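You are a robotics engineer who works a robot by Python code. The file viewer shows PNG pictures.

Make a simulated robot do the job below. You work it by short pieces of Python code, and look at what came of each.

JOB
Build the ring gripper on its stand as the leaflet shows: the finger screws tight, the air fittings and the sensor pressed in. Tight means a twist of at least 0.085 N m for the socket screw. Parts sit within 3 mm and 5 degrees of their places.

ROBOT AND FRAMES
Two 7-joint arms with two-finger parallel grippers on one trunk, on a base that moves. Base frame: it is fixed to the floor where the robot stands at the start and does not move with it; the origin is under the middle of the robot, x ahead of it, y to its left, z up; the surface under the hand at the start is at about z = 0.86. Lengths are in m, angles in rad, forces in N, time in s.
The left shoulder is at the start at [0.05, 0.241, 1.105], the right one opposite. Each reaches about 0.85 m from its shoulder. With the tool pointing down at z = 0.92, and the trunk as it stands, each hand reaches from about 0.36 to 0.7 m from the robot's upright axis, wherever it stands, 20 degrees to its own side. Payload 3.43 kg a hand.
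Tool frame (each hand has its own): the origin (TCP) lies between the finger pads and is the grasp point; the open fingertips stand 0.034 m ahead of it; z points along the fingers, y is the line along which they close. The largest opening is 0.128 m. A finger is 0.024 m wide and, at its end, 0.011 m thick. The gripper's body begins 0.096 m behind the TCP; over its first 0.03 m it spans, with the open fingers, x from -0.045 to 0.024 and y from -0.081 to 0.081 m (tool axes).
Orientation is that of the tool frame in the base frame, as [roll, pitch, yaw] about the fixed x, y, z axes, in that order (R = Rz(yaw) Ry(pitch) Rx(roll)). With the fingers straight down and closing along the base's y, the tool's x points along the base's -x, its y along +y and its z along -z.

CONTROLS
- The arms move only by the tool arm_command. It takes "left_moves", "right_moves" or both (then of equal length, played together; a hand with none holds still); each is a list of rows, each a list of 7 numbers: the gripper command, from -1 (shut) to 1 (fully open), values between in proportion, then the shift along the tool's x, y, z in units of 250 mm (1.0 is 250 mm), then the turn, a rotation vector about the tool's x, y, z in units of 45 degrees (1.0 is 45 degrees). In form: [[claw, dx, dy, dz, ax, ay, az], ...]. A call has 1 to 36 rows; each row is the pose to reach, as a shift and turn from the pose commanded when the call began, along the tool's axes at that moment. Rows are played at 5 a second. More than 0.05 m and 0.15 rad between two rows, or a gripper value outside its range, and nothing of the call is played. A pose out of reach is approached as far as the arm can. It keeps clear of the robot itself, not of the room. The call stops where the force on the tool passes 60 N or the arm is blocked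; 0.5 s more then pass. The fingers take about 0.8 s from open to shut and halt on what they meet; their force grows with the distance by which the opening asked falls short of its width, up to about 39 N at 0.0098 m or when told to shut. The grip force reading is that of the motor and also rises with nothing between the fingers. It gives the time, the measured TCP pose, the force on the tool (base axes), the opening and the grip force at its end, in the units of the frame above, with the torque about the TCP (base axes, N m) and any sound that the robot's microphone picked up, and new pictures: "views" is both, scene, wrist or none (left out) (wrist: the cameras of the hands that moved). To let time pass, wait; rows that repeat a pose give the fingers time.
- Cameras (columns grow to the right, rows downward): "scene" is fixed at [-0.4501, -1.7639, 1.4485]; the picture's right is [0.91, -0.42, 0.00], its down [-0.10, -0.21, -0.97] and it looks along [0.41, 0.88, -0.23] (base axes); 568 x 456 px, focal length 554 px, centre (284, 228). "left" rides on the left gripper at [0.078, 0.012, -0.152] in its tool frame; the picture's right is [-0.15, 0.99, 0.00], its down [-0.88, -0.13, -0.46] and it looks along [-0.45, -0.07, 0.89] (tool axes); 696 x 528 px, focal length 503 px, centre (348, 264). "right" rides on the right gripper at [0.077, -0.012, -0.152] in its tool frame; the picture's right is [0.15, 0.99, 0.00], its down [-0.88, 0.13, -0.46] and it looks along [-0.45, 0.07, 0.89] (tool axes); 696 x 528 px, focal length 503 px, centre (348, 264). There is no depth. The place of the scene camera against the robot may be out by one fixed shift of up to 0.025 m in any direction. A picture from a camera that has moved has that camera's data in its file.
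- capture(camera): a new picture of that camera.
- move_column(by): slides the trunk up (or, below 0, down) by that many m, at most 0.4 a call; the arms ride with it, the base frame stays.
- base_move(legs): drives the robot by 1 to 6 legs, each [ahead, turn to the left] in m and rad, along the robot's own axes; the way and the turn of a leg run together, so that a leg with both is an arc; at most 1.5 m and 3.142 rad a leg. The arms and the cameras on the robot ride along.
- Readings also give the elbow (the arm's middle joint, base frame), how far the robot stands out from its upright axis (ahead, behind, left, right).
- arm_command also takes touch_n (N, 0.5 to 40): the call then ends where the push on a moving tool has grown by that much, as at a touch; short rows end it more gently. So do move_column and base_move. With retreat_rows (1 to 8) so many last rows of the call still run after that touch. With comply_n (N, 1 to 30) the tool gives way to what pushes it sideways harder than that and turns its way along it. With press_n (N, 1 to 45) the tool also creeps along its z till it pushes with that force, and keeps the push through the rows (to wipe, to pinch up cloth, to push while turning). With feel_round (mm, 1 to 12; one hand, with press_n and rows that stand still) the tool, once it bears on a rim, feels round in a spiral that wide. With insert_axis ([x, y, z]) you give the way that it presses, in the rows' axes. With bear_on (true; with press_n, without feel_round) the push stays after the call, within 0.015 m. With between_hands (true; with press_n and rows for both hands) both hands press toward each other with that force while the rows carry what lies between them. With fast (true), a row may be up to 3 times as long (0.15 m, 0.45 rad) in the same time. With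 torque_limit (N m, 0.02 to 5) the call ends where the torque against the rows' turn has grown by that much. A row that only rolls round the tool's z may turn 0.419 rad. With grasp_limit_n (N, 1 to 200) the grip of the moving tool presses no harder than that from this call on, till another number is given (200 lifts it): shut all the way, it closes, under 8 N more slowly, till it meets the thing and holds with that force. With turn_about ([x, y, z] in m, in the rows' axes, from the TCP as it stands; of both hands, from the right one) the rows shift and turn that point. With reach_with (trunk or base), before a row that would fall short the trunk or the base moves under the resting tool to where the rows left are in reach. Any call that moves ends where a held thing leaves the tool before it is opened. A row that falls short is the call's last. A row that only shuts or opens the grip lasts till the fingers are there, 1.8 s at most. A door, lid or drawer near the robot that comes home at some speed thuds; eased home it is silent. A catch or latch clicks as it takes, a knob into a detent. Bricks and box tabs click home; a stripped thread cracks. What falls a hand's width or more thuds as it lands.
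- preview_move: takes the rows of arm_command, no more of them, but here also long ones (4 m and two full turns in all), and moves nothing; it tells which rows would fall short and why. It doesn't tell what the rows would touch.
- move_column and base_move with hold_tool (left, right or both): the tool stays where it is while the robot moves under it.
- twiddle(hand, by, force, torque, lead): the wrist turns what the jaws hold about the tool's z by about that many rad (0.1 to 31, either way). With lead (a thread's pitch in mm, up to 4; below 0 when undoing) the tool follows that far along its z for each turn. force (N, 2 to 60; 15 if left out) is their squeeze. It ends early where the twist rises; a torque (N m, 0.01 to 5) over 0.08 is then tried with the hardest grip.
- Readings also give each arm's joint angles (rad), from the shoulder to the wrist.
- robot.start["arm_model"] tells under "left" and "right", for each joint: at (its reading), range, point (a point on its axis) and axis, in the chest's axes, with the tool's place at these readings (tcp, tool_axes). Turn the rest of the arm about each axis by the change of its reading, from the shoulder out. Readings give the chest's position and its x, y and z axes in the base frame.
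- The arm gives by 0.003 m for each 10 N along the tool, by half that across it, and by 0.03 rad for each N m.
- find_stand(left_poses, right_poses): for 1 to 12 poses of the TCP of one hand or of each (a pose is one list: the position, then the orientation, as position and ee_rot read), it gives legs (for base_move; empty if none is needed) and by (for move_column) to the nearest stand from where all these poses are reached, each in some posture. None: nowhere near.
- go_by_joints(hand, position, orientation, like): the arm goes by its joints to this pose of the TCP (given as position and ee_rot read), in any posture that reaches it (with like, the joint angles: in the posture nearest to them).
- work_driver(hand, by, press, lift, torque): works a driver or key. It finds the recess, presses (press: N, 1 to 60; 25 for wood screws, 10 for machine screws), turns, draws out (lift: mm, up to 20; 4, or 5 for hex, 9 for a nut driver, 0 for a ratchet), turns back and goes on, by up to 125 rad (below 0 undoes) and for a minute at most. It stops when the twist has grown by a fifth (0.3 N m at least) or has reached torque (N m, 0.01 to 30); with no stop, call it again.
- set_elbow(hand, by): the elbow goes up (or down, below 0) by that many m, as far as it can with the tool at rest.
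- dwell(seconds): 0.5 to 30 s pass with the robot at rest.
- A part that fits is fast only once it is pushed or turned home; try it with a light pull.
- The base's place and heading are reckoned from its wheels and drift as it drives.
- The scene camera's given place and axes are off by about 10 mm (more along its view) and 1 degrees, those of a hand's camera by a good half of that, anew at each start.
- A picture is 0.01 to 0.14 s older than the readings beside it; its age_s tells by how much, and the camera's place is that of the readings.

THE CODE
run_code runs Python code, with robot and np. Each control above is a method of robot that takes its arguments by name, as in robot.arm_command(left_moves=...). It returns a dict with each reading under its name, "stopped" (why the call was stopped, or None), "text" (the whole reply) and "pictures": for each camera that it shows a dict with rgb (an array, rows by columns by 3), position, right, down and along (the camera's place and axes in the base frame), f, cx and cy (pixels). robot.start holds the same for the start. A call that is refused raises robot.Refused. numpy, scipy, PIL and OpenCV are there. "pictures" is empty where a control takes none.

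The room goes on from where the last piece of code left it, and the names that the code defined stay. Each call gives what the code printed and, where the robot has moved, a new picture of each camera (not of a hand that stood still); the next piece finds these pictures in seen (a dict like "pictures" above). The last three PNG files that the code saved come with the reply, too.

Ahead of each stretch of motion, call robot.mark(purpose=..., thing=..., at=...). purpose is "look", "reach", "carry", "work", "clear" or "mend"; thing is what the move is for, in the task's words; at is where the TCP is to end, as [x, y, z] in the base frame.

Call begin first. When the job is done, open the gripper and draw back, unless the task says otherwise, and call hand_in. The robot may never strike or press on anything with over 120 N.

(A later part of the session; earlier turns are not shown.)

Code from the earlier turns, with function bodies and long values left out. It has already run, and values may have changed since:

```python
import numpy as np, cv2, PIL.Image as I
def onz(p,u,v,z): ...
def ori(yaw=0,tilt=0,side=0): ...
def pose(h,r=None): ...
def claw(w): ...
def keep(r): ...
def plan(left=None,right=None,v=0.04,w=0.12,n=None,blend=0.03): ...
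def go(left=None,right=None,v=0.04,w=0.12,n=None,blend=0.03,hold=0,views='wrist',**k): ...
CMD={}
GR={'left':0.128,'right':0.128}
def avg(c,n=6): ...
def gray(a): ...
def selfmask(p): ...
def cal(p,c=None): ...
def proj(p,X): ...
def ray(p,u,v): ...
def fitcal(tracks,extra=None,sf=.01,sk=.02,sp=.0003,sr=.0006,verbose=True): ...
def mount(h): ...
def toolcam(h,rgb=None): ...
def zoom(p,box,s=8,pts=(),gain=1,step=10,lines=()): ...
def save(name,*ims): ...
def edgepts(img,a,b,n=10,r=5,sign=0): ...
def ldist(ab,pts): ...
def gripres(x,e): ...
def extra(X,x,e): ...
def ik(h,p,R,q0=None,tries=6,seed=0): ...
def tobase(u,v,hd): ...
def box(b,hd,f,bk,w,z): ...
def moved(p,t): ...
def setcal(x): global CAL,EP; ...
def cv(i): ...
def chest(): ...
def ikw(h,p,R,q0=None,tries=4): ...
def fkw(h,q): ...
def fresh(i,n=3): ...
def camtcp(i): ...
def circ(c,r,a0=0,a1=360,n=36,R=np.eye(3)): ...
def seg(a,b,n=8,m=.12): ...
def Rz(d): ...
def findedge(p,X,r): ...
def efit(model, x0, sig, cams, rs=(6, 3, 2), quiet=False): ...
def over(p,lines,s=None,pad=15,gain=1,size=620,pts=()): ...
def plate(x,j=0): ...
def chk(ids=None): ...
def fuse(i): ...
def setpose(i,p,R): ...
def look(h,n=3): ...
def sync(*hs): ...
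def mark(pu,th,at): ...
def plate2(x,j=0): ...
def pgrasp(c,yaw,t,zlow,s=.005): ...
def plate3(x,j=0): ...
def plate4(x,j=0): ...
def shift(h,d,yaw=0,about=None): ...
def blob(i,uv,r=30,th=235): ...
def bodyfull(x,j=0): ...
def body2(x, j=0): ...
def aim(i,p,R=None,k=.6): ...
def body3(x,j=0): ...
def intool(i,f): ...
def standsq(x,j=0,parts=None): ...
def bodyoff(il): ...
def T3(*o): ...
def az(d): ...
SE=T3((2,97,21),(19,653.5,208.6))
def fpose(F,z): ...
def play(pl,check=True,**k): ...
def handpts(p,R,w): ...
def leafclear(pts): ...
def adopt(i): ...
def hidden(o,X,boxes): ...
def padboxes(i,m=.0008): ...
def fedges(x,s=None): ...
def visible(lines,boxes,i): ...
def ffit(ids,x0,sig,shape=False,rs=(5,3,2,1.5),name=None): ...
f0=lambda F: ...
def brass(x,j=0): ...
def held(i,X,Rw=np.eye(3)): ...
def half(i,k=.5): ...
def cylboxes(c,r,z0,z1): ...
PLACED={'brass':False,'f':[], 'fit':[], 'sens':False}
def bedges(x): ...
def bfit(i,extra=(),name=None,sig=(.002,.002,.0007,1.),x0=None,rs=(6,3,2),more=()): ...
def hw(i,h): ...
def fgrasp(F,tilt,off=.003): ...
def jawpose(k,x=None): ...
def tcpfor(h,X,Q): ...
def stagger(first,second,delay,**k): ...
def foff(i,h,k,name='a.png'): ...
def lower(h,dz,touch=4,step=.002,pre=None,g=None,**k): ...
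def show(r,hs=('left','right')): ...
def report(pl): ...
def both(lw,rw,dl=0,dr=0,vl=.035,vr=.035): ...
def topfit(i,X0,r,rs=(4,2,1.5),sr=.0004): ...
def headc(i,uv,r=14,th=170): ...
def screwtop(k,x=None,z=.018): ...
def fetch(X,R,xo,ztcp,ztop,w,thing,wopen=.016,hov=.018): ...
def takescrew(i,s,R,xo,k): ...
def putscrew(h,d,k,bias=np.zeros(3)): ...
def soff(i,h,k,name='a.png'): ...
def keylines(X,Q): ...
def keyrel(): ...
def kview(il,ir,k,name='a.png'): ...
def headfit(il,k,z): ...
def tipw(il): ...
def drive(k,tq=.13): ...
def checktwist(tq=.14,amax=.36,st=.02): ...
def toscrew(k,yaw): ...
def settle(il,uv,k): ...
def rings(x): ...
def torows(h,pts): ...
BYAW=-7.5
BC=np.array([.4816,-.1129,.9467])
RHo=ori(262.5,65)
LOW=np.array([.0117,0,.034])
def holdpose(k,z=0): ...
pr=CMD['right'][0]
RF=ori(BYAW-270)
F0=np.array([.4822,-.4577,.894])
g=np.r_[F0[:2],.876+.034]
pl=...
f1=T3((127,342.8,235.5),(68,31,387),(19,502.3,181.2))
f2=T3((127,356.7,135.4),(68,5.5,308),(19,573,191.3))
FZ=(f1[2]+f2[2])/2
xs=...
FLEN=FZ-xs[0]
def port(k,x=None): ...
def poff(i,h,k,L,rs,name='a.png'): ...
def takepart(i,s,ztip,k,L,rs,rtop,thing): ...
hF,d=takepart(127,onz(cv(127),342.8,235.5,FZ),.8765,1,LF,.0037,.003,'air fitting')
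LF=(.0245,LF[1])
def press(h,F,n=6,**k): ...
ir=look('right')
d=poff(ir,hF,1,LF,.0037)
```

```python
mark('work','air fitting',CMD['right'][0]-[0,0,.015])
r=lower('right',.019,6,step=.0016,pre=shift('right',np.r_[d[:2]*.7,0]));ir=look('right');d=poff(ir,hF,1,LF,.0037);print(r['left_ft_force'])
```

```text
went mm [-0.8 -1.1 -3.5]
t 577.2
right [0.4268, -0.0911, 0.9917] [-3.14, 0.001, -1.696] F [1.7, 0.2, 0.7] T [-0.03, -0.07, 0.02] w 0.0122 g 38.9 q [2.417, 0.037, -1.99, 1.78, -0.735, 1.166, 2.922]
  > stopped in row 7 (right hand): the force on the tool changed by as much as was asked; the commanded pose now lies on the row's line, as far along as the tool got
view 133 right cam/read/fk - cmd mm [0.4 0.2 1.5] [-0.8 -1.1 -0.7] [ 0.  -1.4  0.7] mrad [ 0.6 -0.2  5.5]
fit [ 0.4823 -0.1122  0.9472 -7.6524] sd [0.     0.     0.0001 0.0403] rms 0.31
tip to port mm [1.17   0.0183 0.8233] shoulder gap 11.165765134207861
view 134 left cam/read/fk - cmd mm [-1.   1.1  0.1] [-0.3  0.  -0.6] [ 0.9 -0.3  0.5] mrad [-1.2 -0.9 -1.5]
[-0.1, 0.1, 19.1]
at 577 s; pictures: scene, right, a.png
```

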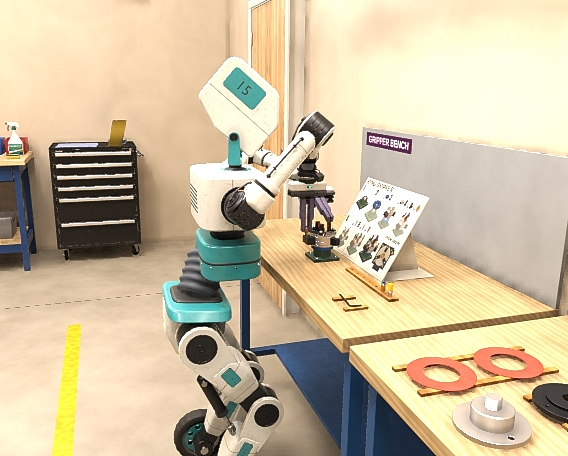

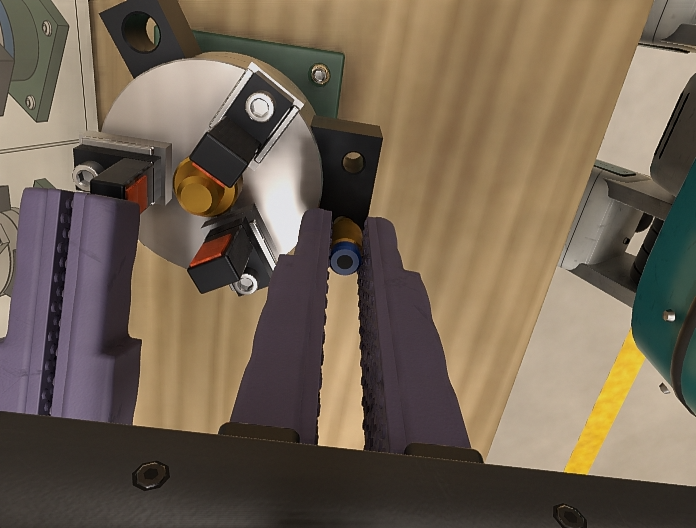

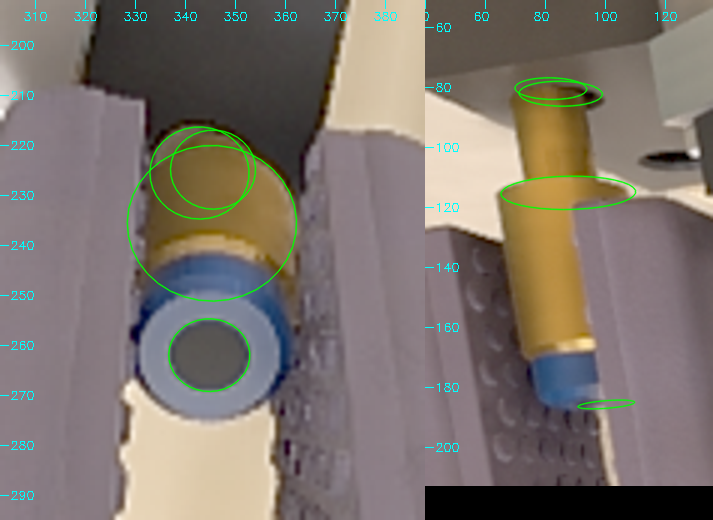

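```python
r=lower('right',.016,7,step=.0016,pre=shift('right',np.r_[d[:2],0]));ir=look('right');d=poff(ir,hF,1,LF,.0037);print(r['left_ft_force'])
```

```text
went mm [ -1.7  -2.  -10.6]
t 579.8
right [0.4271, -0.092, 0.9818] [3.141, 0.001, -1.696] F [-1.2, 1.7, -1.0] T [0.03, -0.05, -0.03] w 0.0122 g 39.6 q [2.442, 0.01, -2.042, 1.791, -0.698, 1.11, 2.889]
  > heard: snap
  > stopped in row 11 (right hand): the force on the tool changed by as much as was asked; the commanded pose now lies on the row's line, as far along as the tool got
view 135 right cam/read/fk - cmd mm [-0.6 -1.2  0.2] [-1.7 -2.  -0.4] [-0.7 -1.5  0.4] mrad [-0.1  1.2  5.8]
fit [ 0.4815 -0.1128  0.9471 -7.6465] sd [0.     0.     0.0001 0.0391] rms 0.32
tip to port mm [ 0.1334  0.2315 11.4217] shoulder gap 0.5672300486350146
view 136 left cam/read/fk - cmd mm [-1.1  1.2  0.1] [-0.4  0.1 -0.6] [ 1.2 -0.2  0.5] mrad [-1.2 -0.8 -0.9]
[-0.6, 0.1, 18.1]
at 580 s; pictures: scene, right, a.png
```

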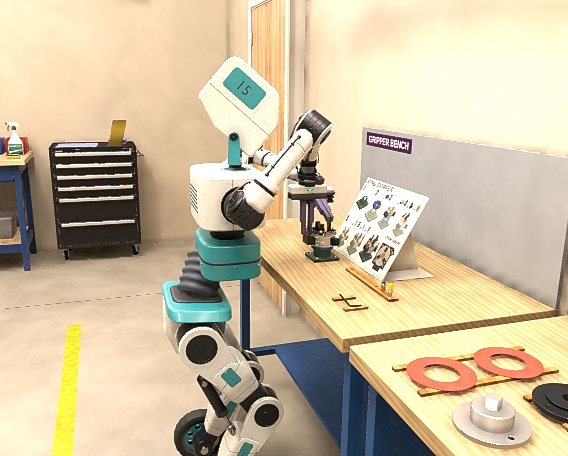

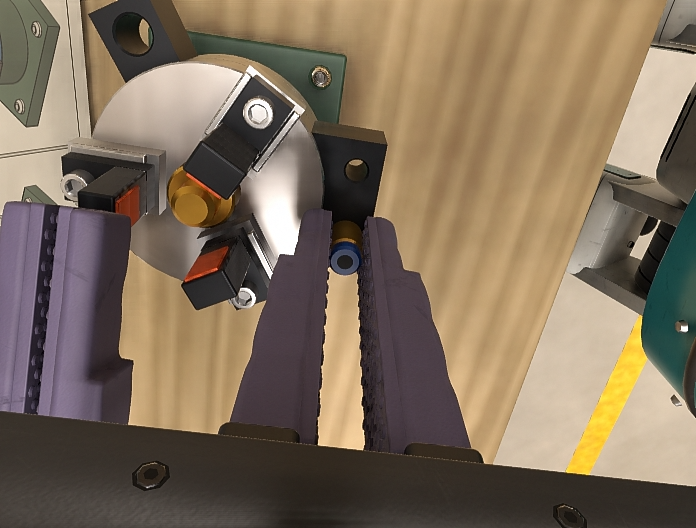

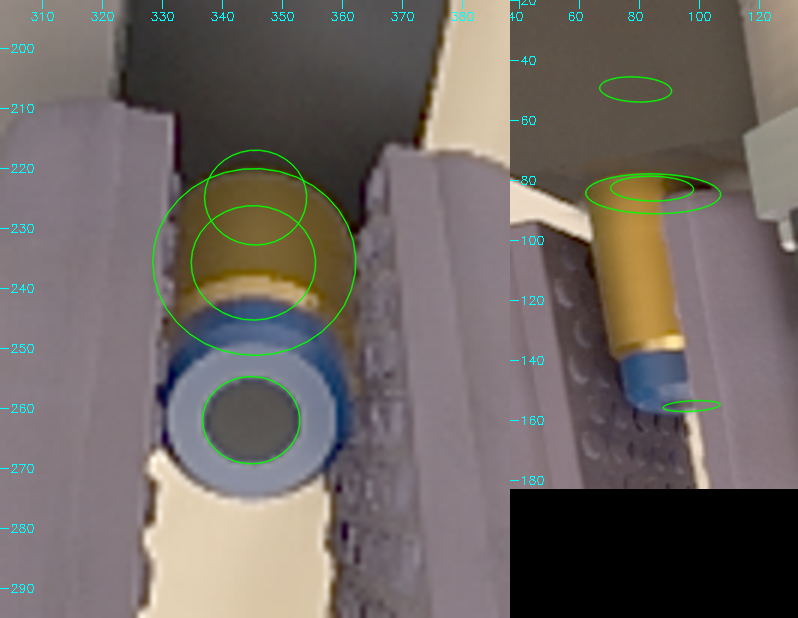

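```python
def pull(F=4):
    p,R=CMD['right'];z0=pose('right')[0][2]
    r=keep(robot.arm_command(right_moves=torows('right',[(p+[0,0,z],R,0.) for z in np.arange(.0006,.0049,.0006)]),touch_n=F));show(r,['right']);sync('right');print('rose mm',round((pose('right')[0][2]-z0)*1000,1),'left',r['left_ft_force']);return r
r=press('right',16,4);r=pull();ir=look('right');d=poff(ir,hF,1,LF,.0037)
```

```text
t 580.8
right [0.4271, -0.092, 0.9818] [-3.14, 0.001, -1.696] F [-1.7, -1.2, 15.7] T [-0.1, 0.02, 0.02] w 0.0122 g 39.0 q [2.44, 0.01, -2.044, 1.789, -0.698, 1.11, 2.89]
went mm [0. 0. 0.]
t 582.7
right [0.4271, -0.0919, 0.9818] [-3.14, -0.001, -1.696] F [-0.4, -2.1, 3.1] T [-0.02, -0.06, -0.03] w 0.0122 g 38.8 q [2.442, 0.009, -2.042, 1.789, -0.698, 1.112, 2.89]
rose mm 0.0 left [-0.9, 1.0, 18.8]
view 137 right cam/read/fk - cmd mm [1.7 1.3 0.3] [-0.  -0.2 -0.6] [0.  0.2 0.6] mrad [-0.3  0.3 -0.6]
fit [ 0.4814 -0.1126  0.9474 -7.6675] sd [0.     0.     0.0001 0.0391] rms 0.32
tip to port mm [ 0.1265  0.2568 11.4071] shoulder gap 0.5819900694683522
view 138 left cam/read/fk - cmd mm [-1.5  1.   0.1] [-0.8 -0.1 -0.6] [-0.5 -0.1  0.4] mrad [ 0.2 -0.1 -1.3]
at 583 s; pictures: scene, a.png
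```

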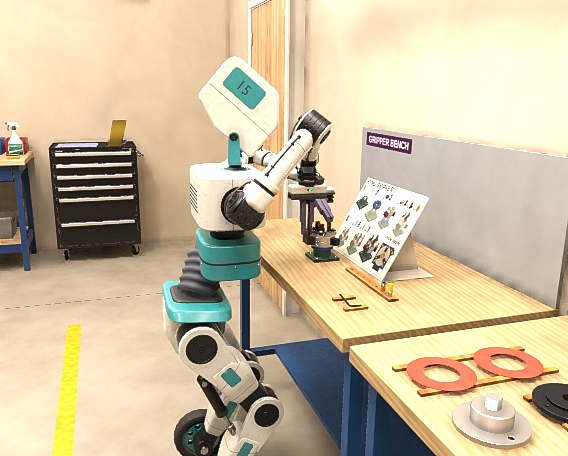

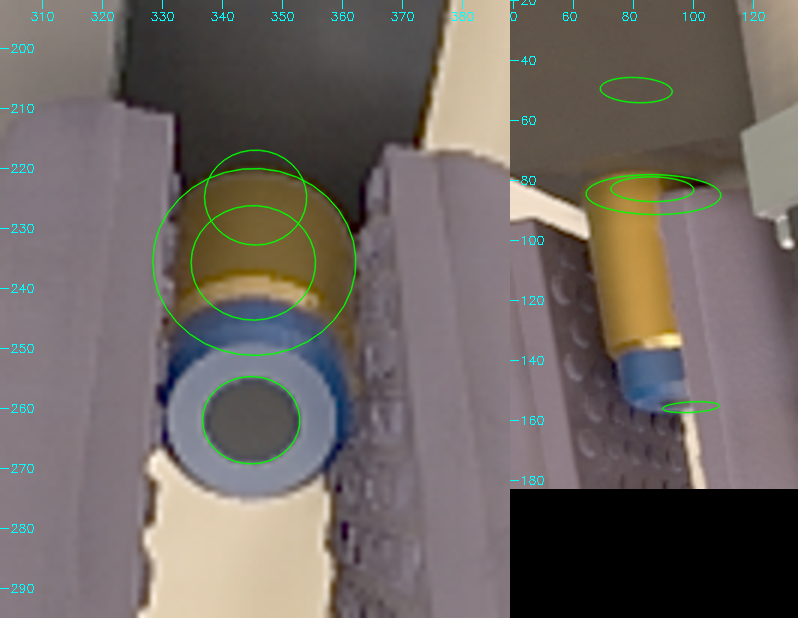

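```python
r=pull(4);ir=look('right');d=poff(ir,hF,1,LF,.0037)
```

```text
t 584.5
right [0.4271, -0.092, 0.9818] [3.141, 0.001, -1.696] F [0.3, 0.9, -0.8] T [0.0, -0.03, 0.01] w 0.0122 g 39.3 q [2.442, 0.01, -2.044, 1.791, -0.696, 1.11, 2.889]
  > stopped in row 6 (right hand): the force on the tool changed by as much as was asked; the commanded pose now lies on the row's line, as far along as the tool got
rose mm 0.0 left [0.8, -0.9, 17.8]
view 139 right cam/read/fk - cmd mm [ 2.3 -0.   0.8] [ 0.1 -0.1 -0.3] [-0.1  0.1  0.3] mrad [ 0.2 -0.9 -0.2]
fit [ 0.4815 -0.1132  0.9473 -7.7046] sd [0.     0.     0.0001 0.0393] rms 0.32
tip to port mm [ 0.1304  0.2276 11.4335] shoulder gap 0.5555172244315898
view 140 left cam/read/fk - cmd mm [-1.1  1.1  0.1] [-0.5  0.  -0.6] [ 0.1 -0.1  0.8] mrad [-0.4 -0.8 -0.7]
at 584 s; pictures: scene, a.png
```

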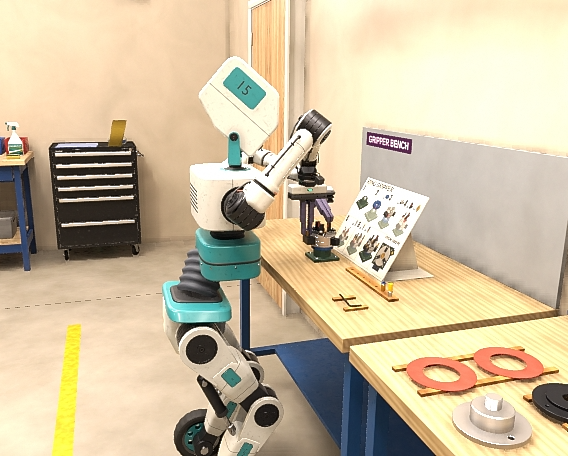

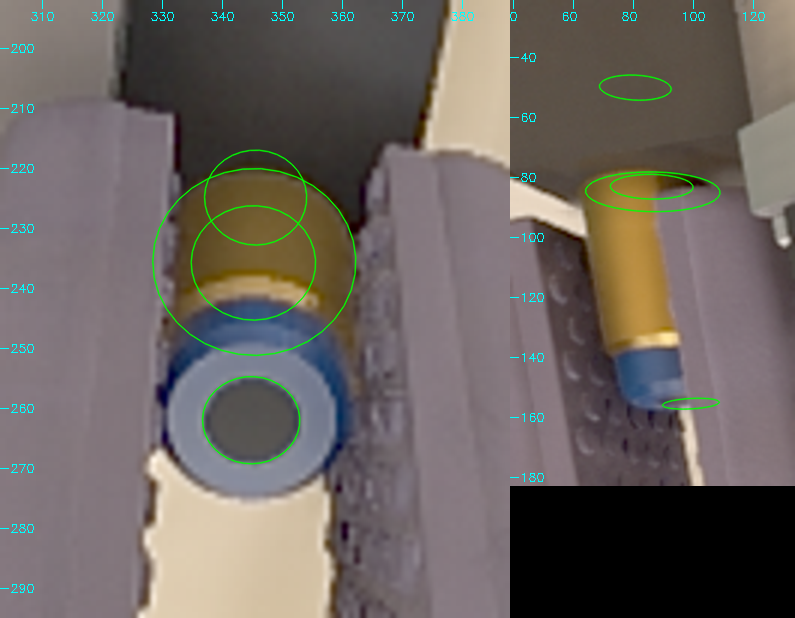

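```python
PLACED['fit']=[-1];BYAW=-7.65;BC=np.array([.4816,-.1126,.947])
ir=fetch(f2,RF,0,.912,FZ,.03,'air fitting',wopen=.019,hov=.026)
s=topfit(ir,np.r_[f2[:2],FZ],.003,(5,3,1.5));print(s-f2)
assert np.linalg.norm(s-f2)<.0025
hF,d=takepart(ir,s,.878,-1,LF,.0037,.003,'air fitting')
```

```text
right err mm [ 1.3  0.2 -0.3] rad [ 0.0008 -0.0037  0.0004]
t 586.2
right [0.4283, -0.0917, 0.9818] [-3.14, 0.001, -1.696] F [0.9, 0.3, 0.0] T [0.02, 0.0, 0.0] w 0.0193 g 0.1 q [2.442, 0.012, -2.044, 1.792, -0.698, 1.108, 2.889]
17 rows; clear [0.063]
t 590.0
right [0.4792, -0.4974, 0.937] [3.142, 0.0, -1.705] F [0.0, 0.7, 0.3] T [0.0, -0.01, -0.01] w 0.0296 g 0.1 q [2.208, 1.096, -2.169, 1.787, -1.304, 1.497, 2.155]
view 141 right cam/read/fk - cmd mm [ 3.5  0.3 -0.2] [ 1.7  1.6 -1. ] [1.  0.2 0.1] mrad [ 0.7 -1.  -3.7]
fit [ 0.4776 -0.4995  0.003 ] sd [0.0001 0.0001 0.    ] rms 0.09
[ 0.0001 -0.0005 -0.0002]
right err mm [-0.1 -0.1 -0.3] rad [ 0.0009 -0.0043 -0.0065]
t 591.1
right [0.4758, -0.5002, 0.912] [-3.138, 0.001, -1.706] F [1.0, -0.1, -0.5] T [0.03, -0.01, 0.0] w 0.0235 g 0.0 q [2.164, 1.119, -2.185, 1.813, -1.347, 1.445, 2.162]
right err mm [-0.1 -1.7  1.8] rad [ 0.0037  0.0016 -0.0065]
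t 591.9
right [0.4758, -0.5018, 0.9141] [3.139, 0.003, -1.706] F [0.4, 1.1, 0.8] T [0.04, 0.01, 0.0] w 0.0124 g 38.8 q [2.161, 1.114, -2.183, 1.803, -1.339, 1.449, 2.155]
view 142 right cam/read/fk - cmd mm [ 1.5 -0.2  1.5] [-0.1 -1.7  1.8] [-0.1 -1.2  0.8] mrad [ 4.   1.5 -5.6]
fit [ 0.4765 -0.4997  0.003 ] sd [0.0001 0.0001 0.    ] rms 0.1
[-0.0013  0.      0.0177]
16 rows; clear [0.062 0.059 0.048]
t 595.5
right [0.426, -0.1178, 1.0076] [-3.14, -0.001, -1.698] F [0.1, 0.1, 0.3] T [0.0, 0.02, 0.0] w 0.0124 g 39.1 q [2.433, 0.129, -1.983, 1.829, -0.749, 1.206, 2.902]
view 143 right cam/read/fk - cmd mm [ 2.4  3.3 -1.3] [ 1.9  2.5 -1.6] [ 1.   2.7 -1.1] mrad [-1.3 -1.7  3.9]
fit [ 0.4823 -0.1119  0.9467 -7.7662] sd [0.0001 0.0001 0.0002 0.0529] rms 0.33
tip to port mm [ -1.229   -1.8168 -11.0217] shoulder gap 23.010711546403996
view 144 left cam/read/fk - cmd mm [-1.   1.2  0.1] [-0.4  0.1 -0.6] [ 0.1 -0.1  0.8] mrad [-0.  -0.7 -1.2]
at 596 s; pictures: scene, right, a.png
```

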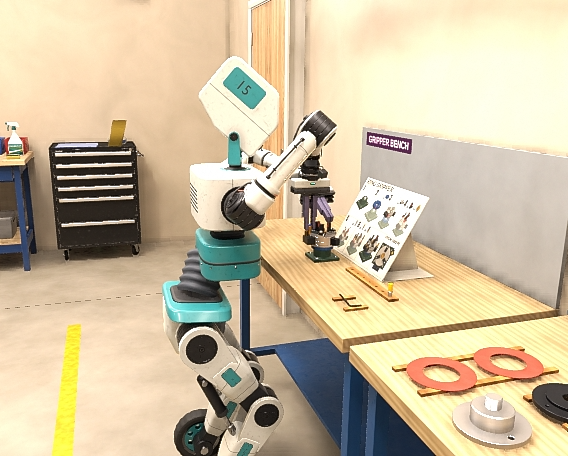

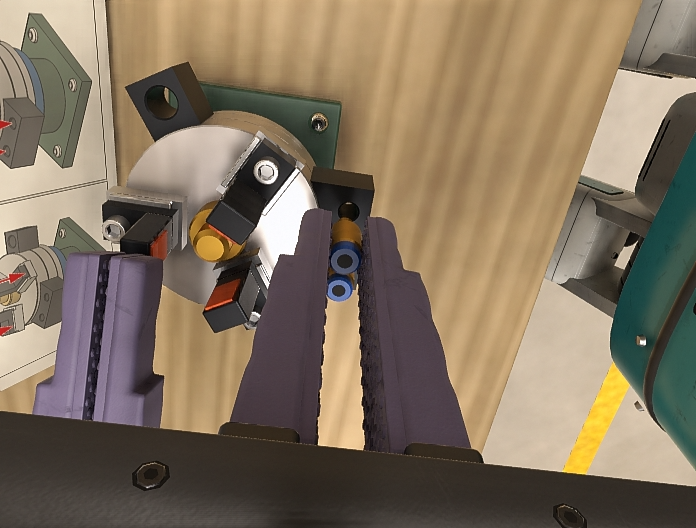

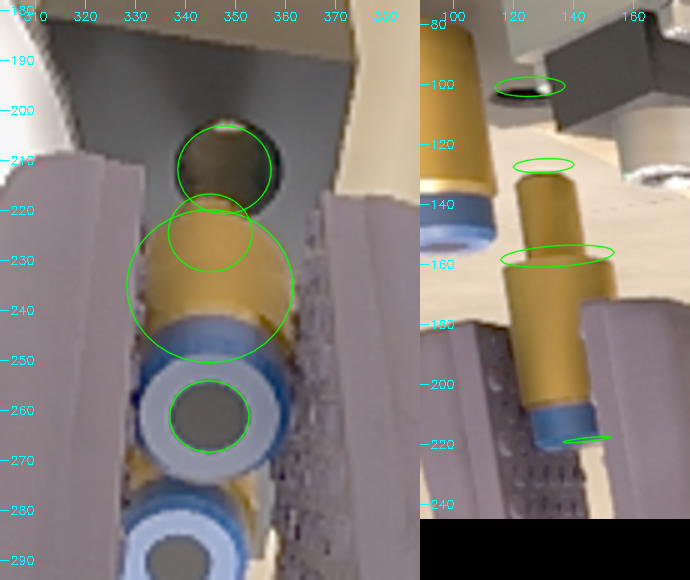

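```python
def putpart(h,d,k,L,rs,thing,depth):
    go(right=[shift('right',np.r_[d[:2]*.75,d[2]+.0025])],v=.012);i=look('right');d=poff(i,h,k,L,rs,'b.png')
    if np.linalg.norm(d[:2])<.0014:
        mark('work',thing,CMD['right'][0]-[0,0,depth]);lower('right',depth+.008,7,step=.0016,pre=shift('right',np.r_[d[:2]*.7,0]));i=look('right');d=poff(i,h,k,L,rs)
    return d
d=putpart(hF,d+[-.0003,0,0],-1,LF,.0037,'air fitting',.0145)
```

```text
right err mm [ 1.3  2.9 -2.1] rad [-0.0032 -0.0012  0.0057]
t 596.3
right [0.4242, -0.1188, 0.9986] [-3.14, -0.003, -1.696] F [0.9, 0.2, 0.0] T [-0.04, 0.03, -0.03] w 0.0124 g 39.3 q [2.468, 0.112, -2.035, 1.852, -0.712, 1.152, 2.875]
view 145 right cam/read/fk - cmd mm [ 1.9  1.3 -1.8] [ 1.3  2.9 -2.1] [ 0.   1.7 -0.9] mrad [-2.2 -0.3  3.9]
fit [ 0.4821 -0.1124  0.9468 -7.7803] sd [0.0001 0.0001 0.0002 0.0513] rms 0.31
tip to port mm [ 0.4776 -0.0187 -2.0532] shoulder gap 14.042135938566847
view 146 left cam/read/fk - cmd mm [-1.1  1.2  0.1] [-0.4  0.  -0.6] [ 0.1 -0.1  1.3] mrad [-0.4 -1.  -1.3]
went mm [  1.5   1.1 -14.9]
t 599.6
right [0.4248, -0.1206, 0.9858] [3.141, -0.001, -1.698] F [0.6, 2.0, -0.6] T [0.04, 0.06, 0.02] w 0.0124 g 39.3 q [2.452, 0.101, -2.054, 1.871, -0.733, 1.114, 2.887]
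  > heard: snap
  > stopped in row 14 (right hand): the force on the tool changed by as much as was asked; the commanded pose now lies on the row's line, as far along as the tool got
view 147 right cam/read/fk - cmd mm [2.3 1.7 0.6] [1.5 1.1 0.2] [-0.   1.3 -0.2] mrad [-1.5 -0.2  3.9]
fit [ 0.4823 -0.1129  0.9479 -7.7567] sd [0.0001 0.0001 0.0002 0.0506] rms 0.28
tip to port mm [ 0.1844  0.0289 12.3202] shoulder gap -0.33114479549167797
view 148 left cam/read/fk - cmd mm [-1.1  1.3  0.1] [-0.5  0.2 -0.6] [ 0.1 -0.   1.1] mrad [-1.2 -0.7 -0.6]
at 600 s; pictures: scene, right, b.png, a.png
```

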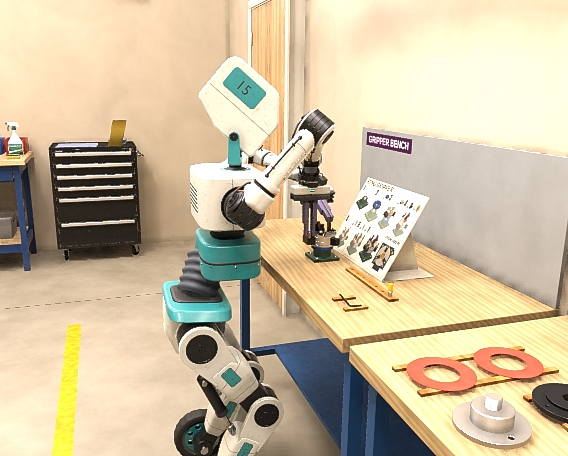

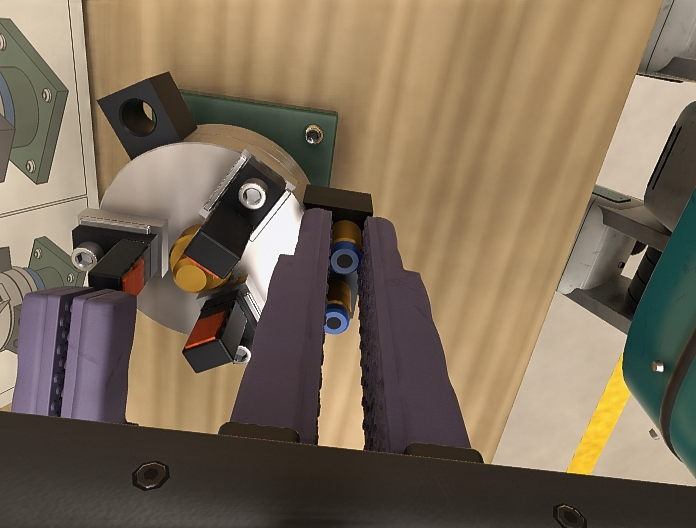

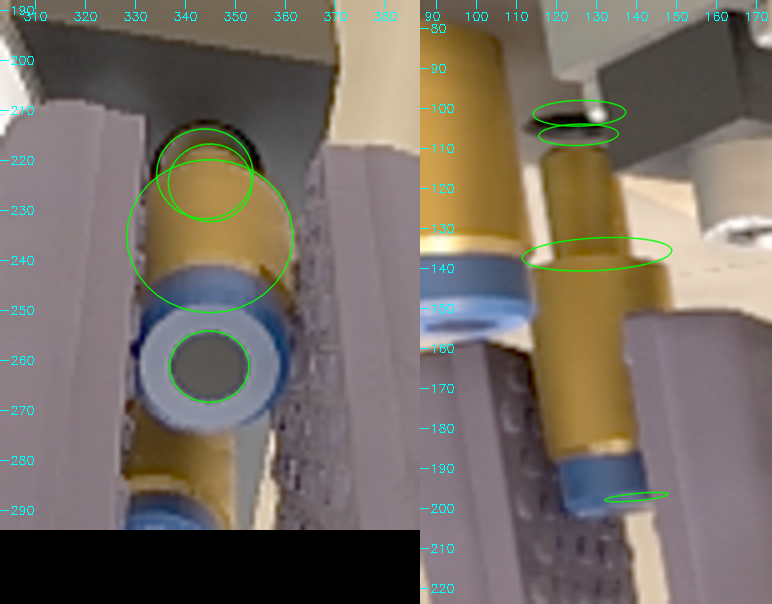

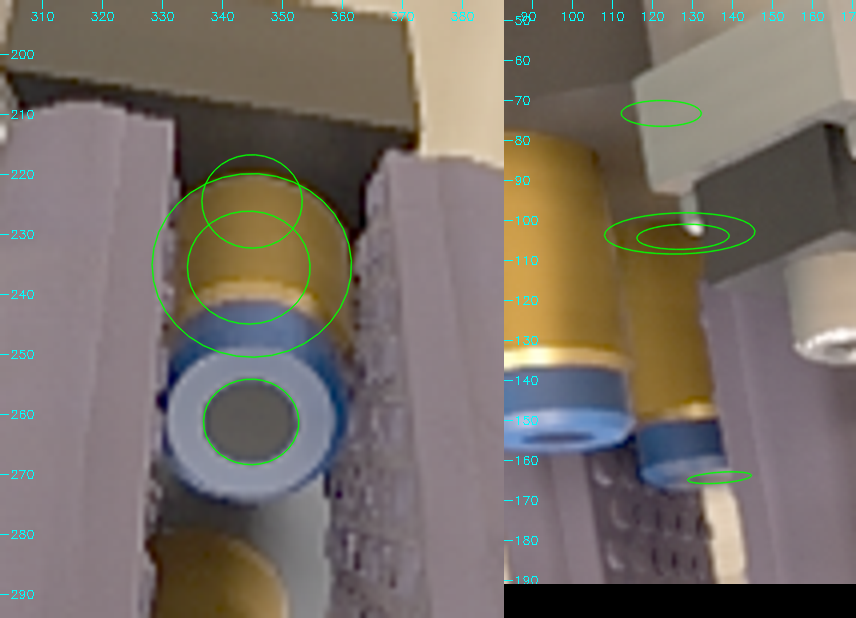

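```python
mark('work','air fitting',CMD['right'][0]+[0,0,.002])
r=pull(4)
i=look('right');d=poff(i,hF,-1,LF,.006)
PLACED['fit']=[-1,1]
```

```text
t 601.1
right [0.424, -0.1198, 0.9866] [3.141, -0.001, -1.696] F [-0.5, 1.1, -1.0] T [0.05, 0.04, 0.02] w 0.0124 g 39.1 q [2.45, 0.103, -2.054, 1.873, -0.733, 1.114, 2.885]
  > stopped in row 5 (right hand): the force on the tool changed by as much as was asked; the commanded pose now lies on the row's line, as far along as the tool got
rose mm 0.8 left [-0.3, -0.7, 18.5]
view 149 right cam/read/fk - cmd mm [ 1.5 -0.1 -1.6] [0.7 0.5 0.9] [-0.7 -0.5 -0.9] mrad [ 0.3 -0.2 -0.5]
fit [ 0.4815 -0.1122  0.9472 -7.1657] sd [0.0001 0.0001 0.0002 0.0496] rms 0.31
tip to port mm [ 0.2705  0.1154 12.1386] shoulder gap -0.1495303752825361
view 150 left cam/read/fk - cmd mm [-1.   1.2  0.1] [-0.4  0.1 -0.6] [0.1 0.1 0.8] mrad [-0.2 -0.6 -1.2]
at 601 s; pictures: scene, a.png
```

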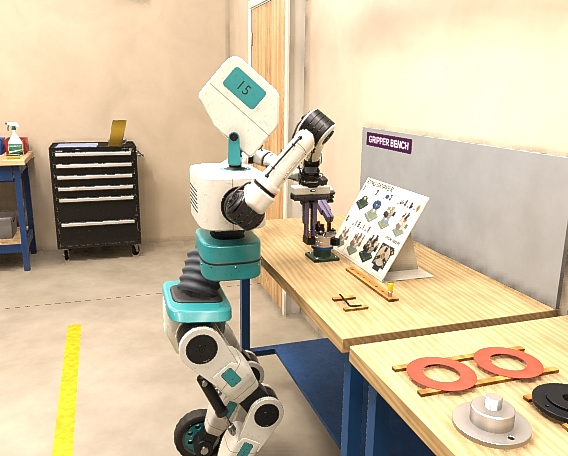

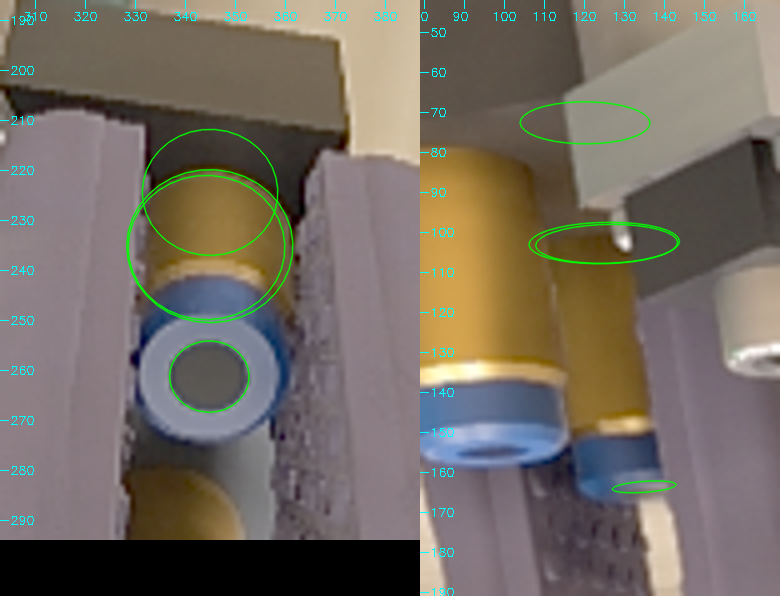

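```python
r=pull(3.5)
i=look('right');d=poff(i,hF,-1,LF,.006)
print(T3((2,97,21),(19,653.5,208.6)))
print(holdpose(0),holdpose(1),holdpose(2),port(0),LOW)
save('b.png',cv(i)['rgb'] if isinstance(cv(i),dict) else cv(i))
```

```text
t 602.6
right [0.424, -0.1199, 0.9866] [-3.14, -0.001, -1.698] F [1.5, 0.1, -2.2] T [-0.01, 0.0, 0.01] w 0.0124 g 39.5 q [2.452, 0.103, -2.054, 1.874, -0.735, 1.112, 2.887]
  > stopped in row 5 (right hand): the force on the tool changed by as much as was asked; the commanded pose now lies on the row's line, as far along as the tool got
rose mm 0.0 left [-0.2, 0.3, 18.3]
view 151 right cam/read/fk - cmd mm [ 1.2 -0.2 -1.7] [0.4 0.5 0.7] [-0.4 -0.5 -0.7] mrad [ 0.1  0.3 -0.3]
fit [ 0.4818 -0.1123  0.9474 -7.0928] sd [0.0001 0.0001 0.0002 0.0497] rms 0.31
tip to port mm [ 0.183   0.0699 12.3132] shoulder gap -0.3241896260257615
view 152 left cam/read/fk - cmd mm [-0.9  1.2  0.1] [-0.3  0.1 -0.6] [ 0.3 -0.1  1.1] mrad [-0.4 -0.7 -0.7]
[ 0.4725 -0.5403  0.9068] [0.6 0.6]
[ 0.4725 -0.5403  0.9068]
[ 0.5078 -0.09    1.0155] [ 0.4762 -0.0657  1.0155] [ 0.4709 -0.1052  1.0155] [ 0.5033 -0.1653  0.943 ] [0.0117 0.     0.034 ]
at 603 s; pictures: scene, a.png, b.png
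```

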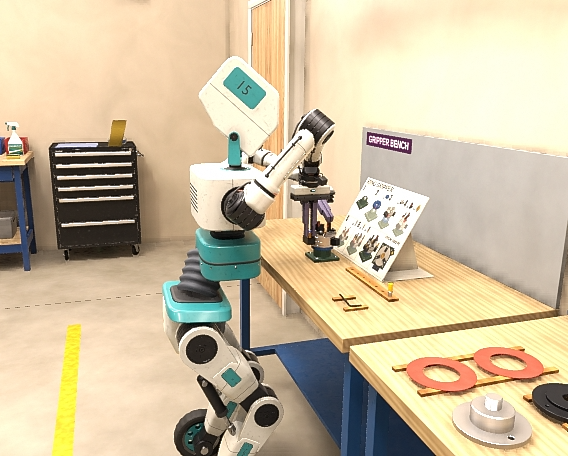

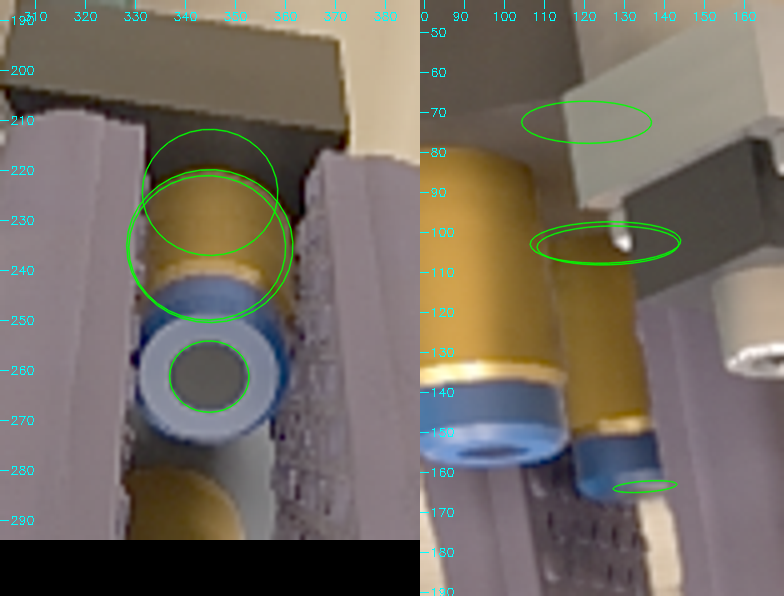

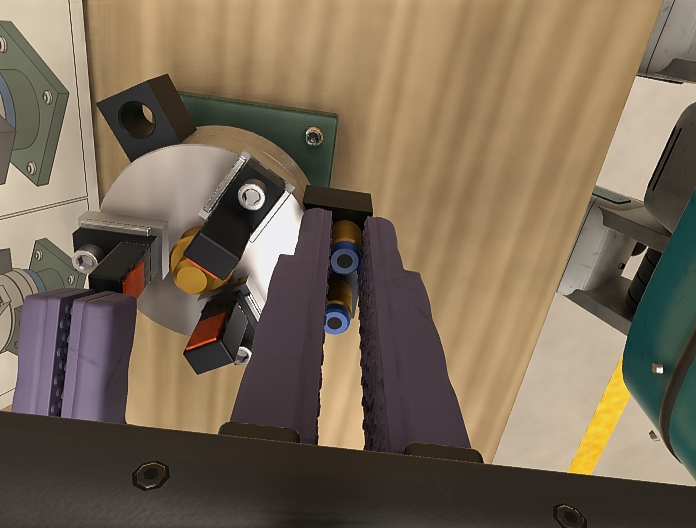

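```python
from scipy.spatial.distance import cdist
for z in [.985,1.0,1.02,1.05]:
    p=np.r_[port(0)[:2],z]
    print(z,[round(cdist(handpts(*CMD['left'],.002),handpts(p,R,.022)).min(),3) for R in (RF,Rz(20)@RF,Rz(-20)@RF)],[round(leafclear([(p,R,.022)]),3) for R in (RF,Rz(20)@RF,Rz(-20)@RF)])
g=np.r_[SE[:2],.922]
print([round(leafclear([(g+[0,0,dz],RF,.03)]),3) for dz in (0,.03,.07,.12)])
save('a.png',over(cv(19),[circ(SE,.006)],pad=45,gain=1.2),over(cv(2),[circ(SE,.006)],pad=45,gain=1.2))
```

```text
0.985 [np.float64(0.037), np.float64(0.03), np.float64(0.027)] [np.float64(0.07), np.float64(0.067), np.float64(0.067)]
1.0 [np.float64(0.031), np.float64(0.026), np.float64(0.021)] [np.float64(0.077), np.float64(0.075), np.float64(0.075)]
1.02 [np.float64(0.029), np.float64(0.023), np.float64(0.018)] [np.float64(0.087), np.float64(0.085), np.float64(0.085)]
1.05 [np.float64(0.025), np.float64(0.02), np.float64(0.018)] [np.float64(0.102), np.float64(0.1), np.float64(0.1)]
[np.float64(0.094), np.float64(0.101), np.float64(0.112), np.float64(0.13)]
at 603 s; pictures: a.png
```

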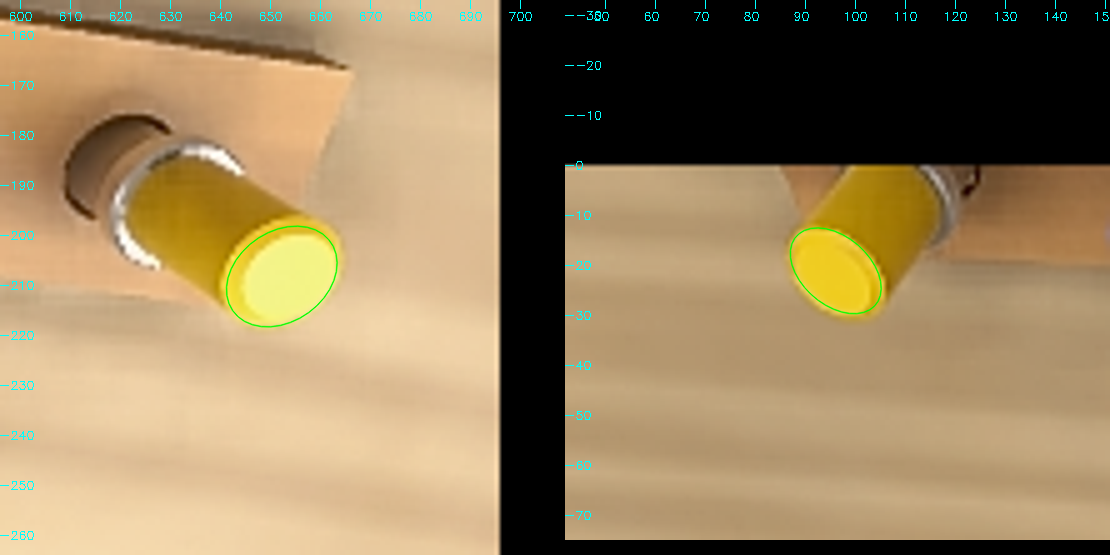

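```python
pr=CMD['right'][0];g=np.r_[SE[:2],.922]
mark('clear','air fitting',np.r_[pr[:2],1.04]);go(right=[(None,None,.019)],n=1)
pl=plan(right=[(np.r_[pr[:2],1.04],RF,.019),(np.r_[pr[0]+.002,-.22,1.04],RF,.022),(g+[-.01,.07,.085],RF,.03),(g+[0,0,.06],RF,.03),(g+[0,0,.03],RF,.03)],v=.035,blend=.015)
assert report({**pl,'left':[(*CMD['left'],.002)]*len(pl['right'])})>.015
print(robot.preview_move(right_moves=torows('right',pl['right']+[(g,RF,.03)]))['text'])
mark('reach','sensor',g);play(pl);ir=look('right')
s=topfit(ir,SE,.006,(5,3,1.5));print(s)
save('a.png',over(cv(ir),[circ(s,.006),circ(np.r_[s[:2],.882],.008)],pad=45,gain=1.2))
```

```text
right err mm [-0.1 -0.1 -1.2] rad [ 0.0004 -0.0003  0.0009]
t 603.3
right [0.4235, -0.1205, 0.9847] [-3.14, -0.001, -1.696] F [0.0, 0.4, 0.0] T [0.01, -0.04, 0.0] w 0.0194 g 0.0 q [2.456, 0.103, -2.053, 1.876, -0.733, 1.112, 2.889]
17 rows; clear [0.094 0.059 0.04 ]
every row is in reach
t 607.2
right [0.4688, -0.5415, 0.9505] [-3.138, 0.003, -1.703] F [-0.2, 0.6, 0.1] T [0.01, 0.01, 0.03] w 0.0293 g 0.0 q [2.248, 1.178, -2.176, 1.724, -1.323, 1.564, 2.028]
view 153 right cam/read/fk - cmd mm [-2.6 -2.5 -0.9] [-3.7 -1.2 -1.5] [-3.8 -1.9 -0.1] mrad [ 3.3 -2.3 -1.9]
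fit [ 0.471  -0.5407  0.006 ] sd [0.0001 0.0001 0.0001] rms 0.4
[ 0.471  -0.5407  0.9068]
at 607 s; pictures: scene, right, a.png
```

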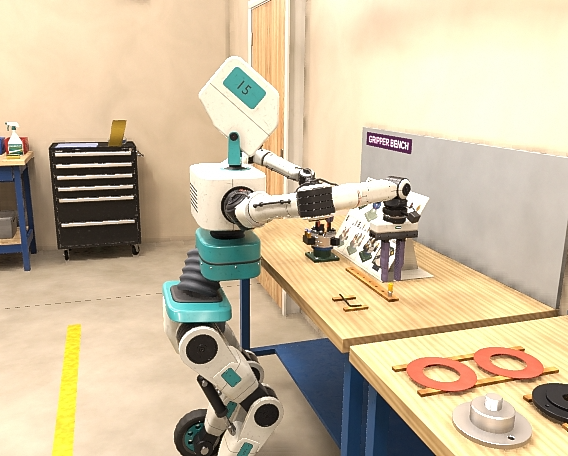

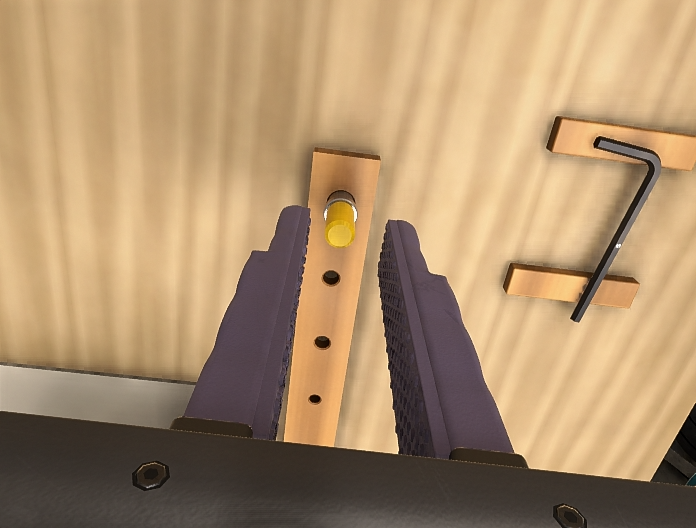

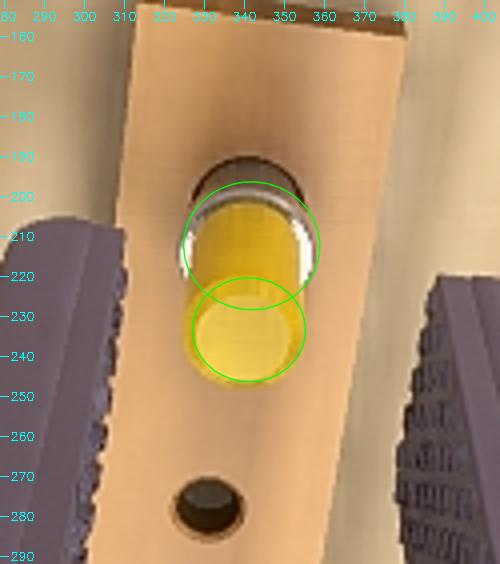

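```python
S3=T3((2,97,21.5),(19,654,208.6),(ir,339.5,235.2));print(S3)
s0=onz(cv(ir),339.5,235.2,S3[2]) if 1 else None
print(s0)
s=topfit(ir,np.array(s0).ravel(),.0055,(2,1.5,1.2));print(s)
L_=[circ(s,.0055),circ(s-[0,0,.0015],.007),circ(np.r_[s[:2],.881],.008),circ(np.r_[s[:2],.868],.0068)]
save('a.png',over(cv(ir),L_,pad=15,gain=1.),over(cv(19),L_,pad=15,gain=1.))
```

```text
[ 0.4724 -0.5402  0.9073] [0.7 0.7 0.6]
[ 0.4724 -0.5402  0.9073]
[ 0.4718 -0.5402  0.9073]
fit [ 0.4716 -0.54    0.005 ] sd [0.0001 0.0001 0.    ] rms 0.1
[ 0.4716 -0.54    0.9073]
at 607 s; pictures: a.png
```

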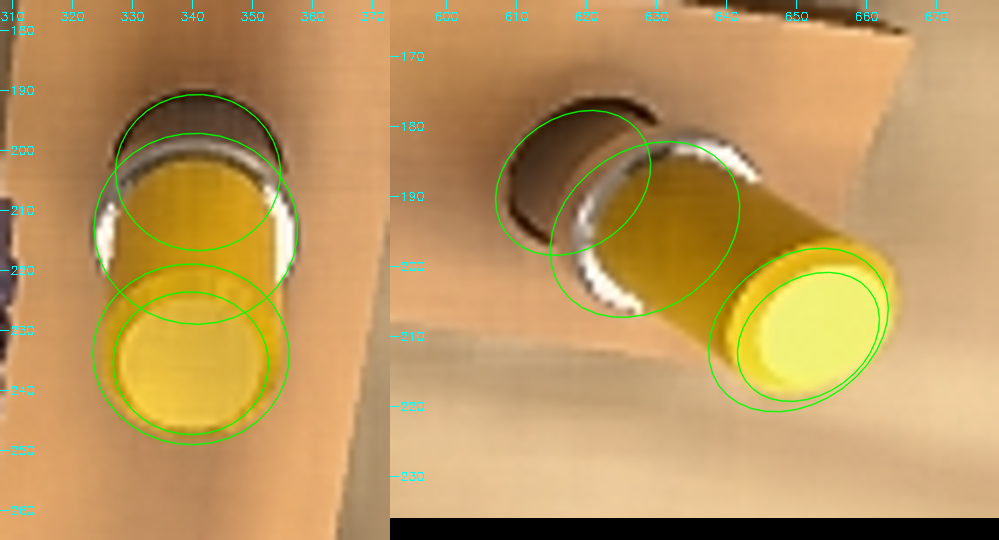

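```python
LS=(.027,.0473)
hS,d=takepart(ir,s,.8885,0,LS,.006,.005,'sensor')
```

```text
right err mm [-2.   1.1 -0.7] rad [-0.0073 -0.0028 -0.0025]
t 608.4
right [0.4724, -0.5374, 0.9225] [-3.139, -0.009, -1.703] F [-0.2, 0.4, -0.4] T [-0.01, -0.02, 0.0] w 0.0224 g 0.0 q [2.189, 1.169, -2.19, 1.744, -1.358, 1.497, 2.051]
right err mm [-1.9  0.8 -0.2] rad [-0.0042 -0.0022 -0.0045]
t 609.2
right [0.4725, -0.5377, 0.923] [-3.14, -0.006, -1.705] F [-0.4, -0.5, -0.1] T [0.02, 0.0, -0.04] w 0.0113 g 39.1 q [2.189, 1.171, -2.19, 1.744, -1.358, 1.497, 2.051]
view 154 right cam/read/fk - cmd mm [-1.4 -0.1  0.5] [-1.9  0.8 -0.2] [-2.6  0.3  0.7] mrad [-4.2 -2.2 -3.8]
fit [ 0.4723 -0.5398  0.005 ] sd [0.0001 0.0001 0.    ] rms 0.1
[ 0.0016 -0.0001  0.0162]
16 rows; clear [0.082 0.059 0.024]
t 612.9
right [0.5006, -0.1629, 1.0186] [3.14, 0.001, -1.705] F [-0.6, -0.7, -0.6] T [-0.05, 0.01, -0.02] w 0.0113 g 39.1 q [2.21, 0.25, -1.883, 1.62, -0.955, 1.433, 2.787]
view 155 right cam/read/fk - cmd mm [-1.2 -0.5  0.9] [-2.8  0.9  0.1] [-2.3 -1.   2.7] mrad [ 2.  -0.5 -3. ]
fit [ 0.482  -0.1129  0.9473 -7.1816] sd [0.0001 0.0001 0.0003 0.0884] rms 0.22
tip to port mm [  2.9751  -0.3286 -12.9248] shoulder gap 33.224131794464704
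view 156 left cam/read/fk - cmd mm [-1.   1.2  0.1] [-0.4  0.1 -0.6] [ 0.7 -0.6  1.9] mrad [-0.5 -1.   0.8]
at 613 s; pictures: scene, right, a.png
```

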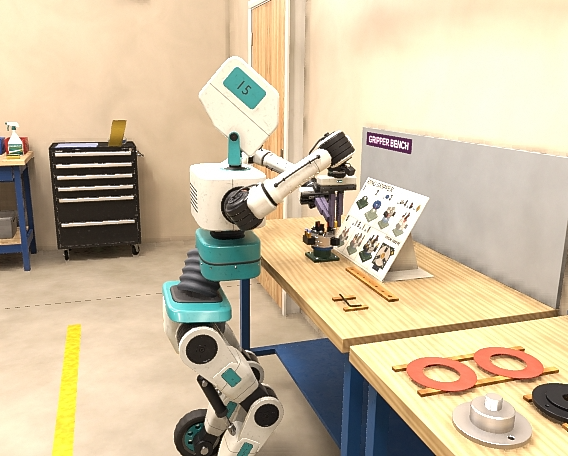

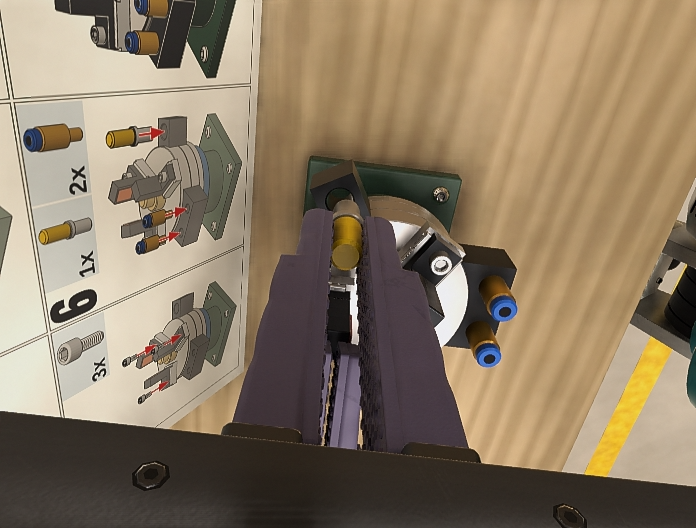

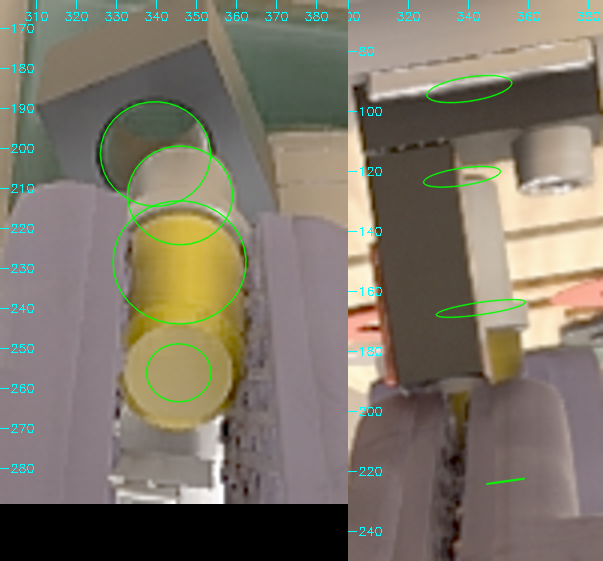

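```python
LS=(.026,.047)
d=putpart(hS,d,0,LS,.006,'sensor',.0215)
```

```text
right err mm [-2.4 -1.9 -0.7] rad [ 0.0012  0.0014 -0.0033]
t 613.5
right [0.5032, -0.1659, 1.0074] [3.14, 0.001, -1.705] F [0.3, -0.2, -0.1] T [0.03, -0.03, 0.02] w 0.0113 g 38.5 q [2.192, 0.251, -1.897, 1.627, -0.97, 1.414, 2.787]
view 157 right cam/read/fk - cmd mm [-2.  -1.8 -0.1] [-2.4 -1.9 -0.7] [-2.1 -2.5  1.8] mrad [ 1.7  0.9 -3.9]
fit [ 0.4813 -0.1129  0.9468 -7.1507] sd [0.0001 0.0001 0.0003 0.0904] rms 0.29
tip to port mm [ 0.1934  1.7829 -2.3832] shoulder gap 23.382504183040886
view 158 left cam/read/fk - cmd mm [-1.   1.2  0.1] [-0.4  0.1 -0.6] [ 0.8 -0.5  1.9] mrad [-0.6 -1.   1.4]
at 614 s; pictures: scene, right, b.png
```

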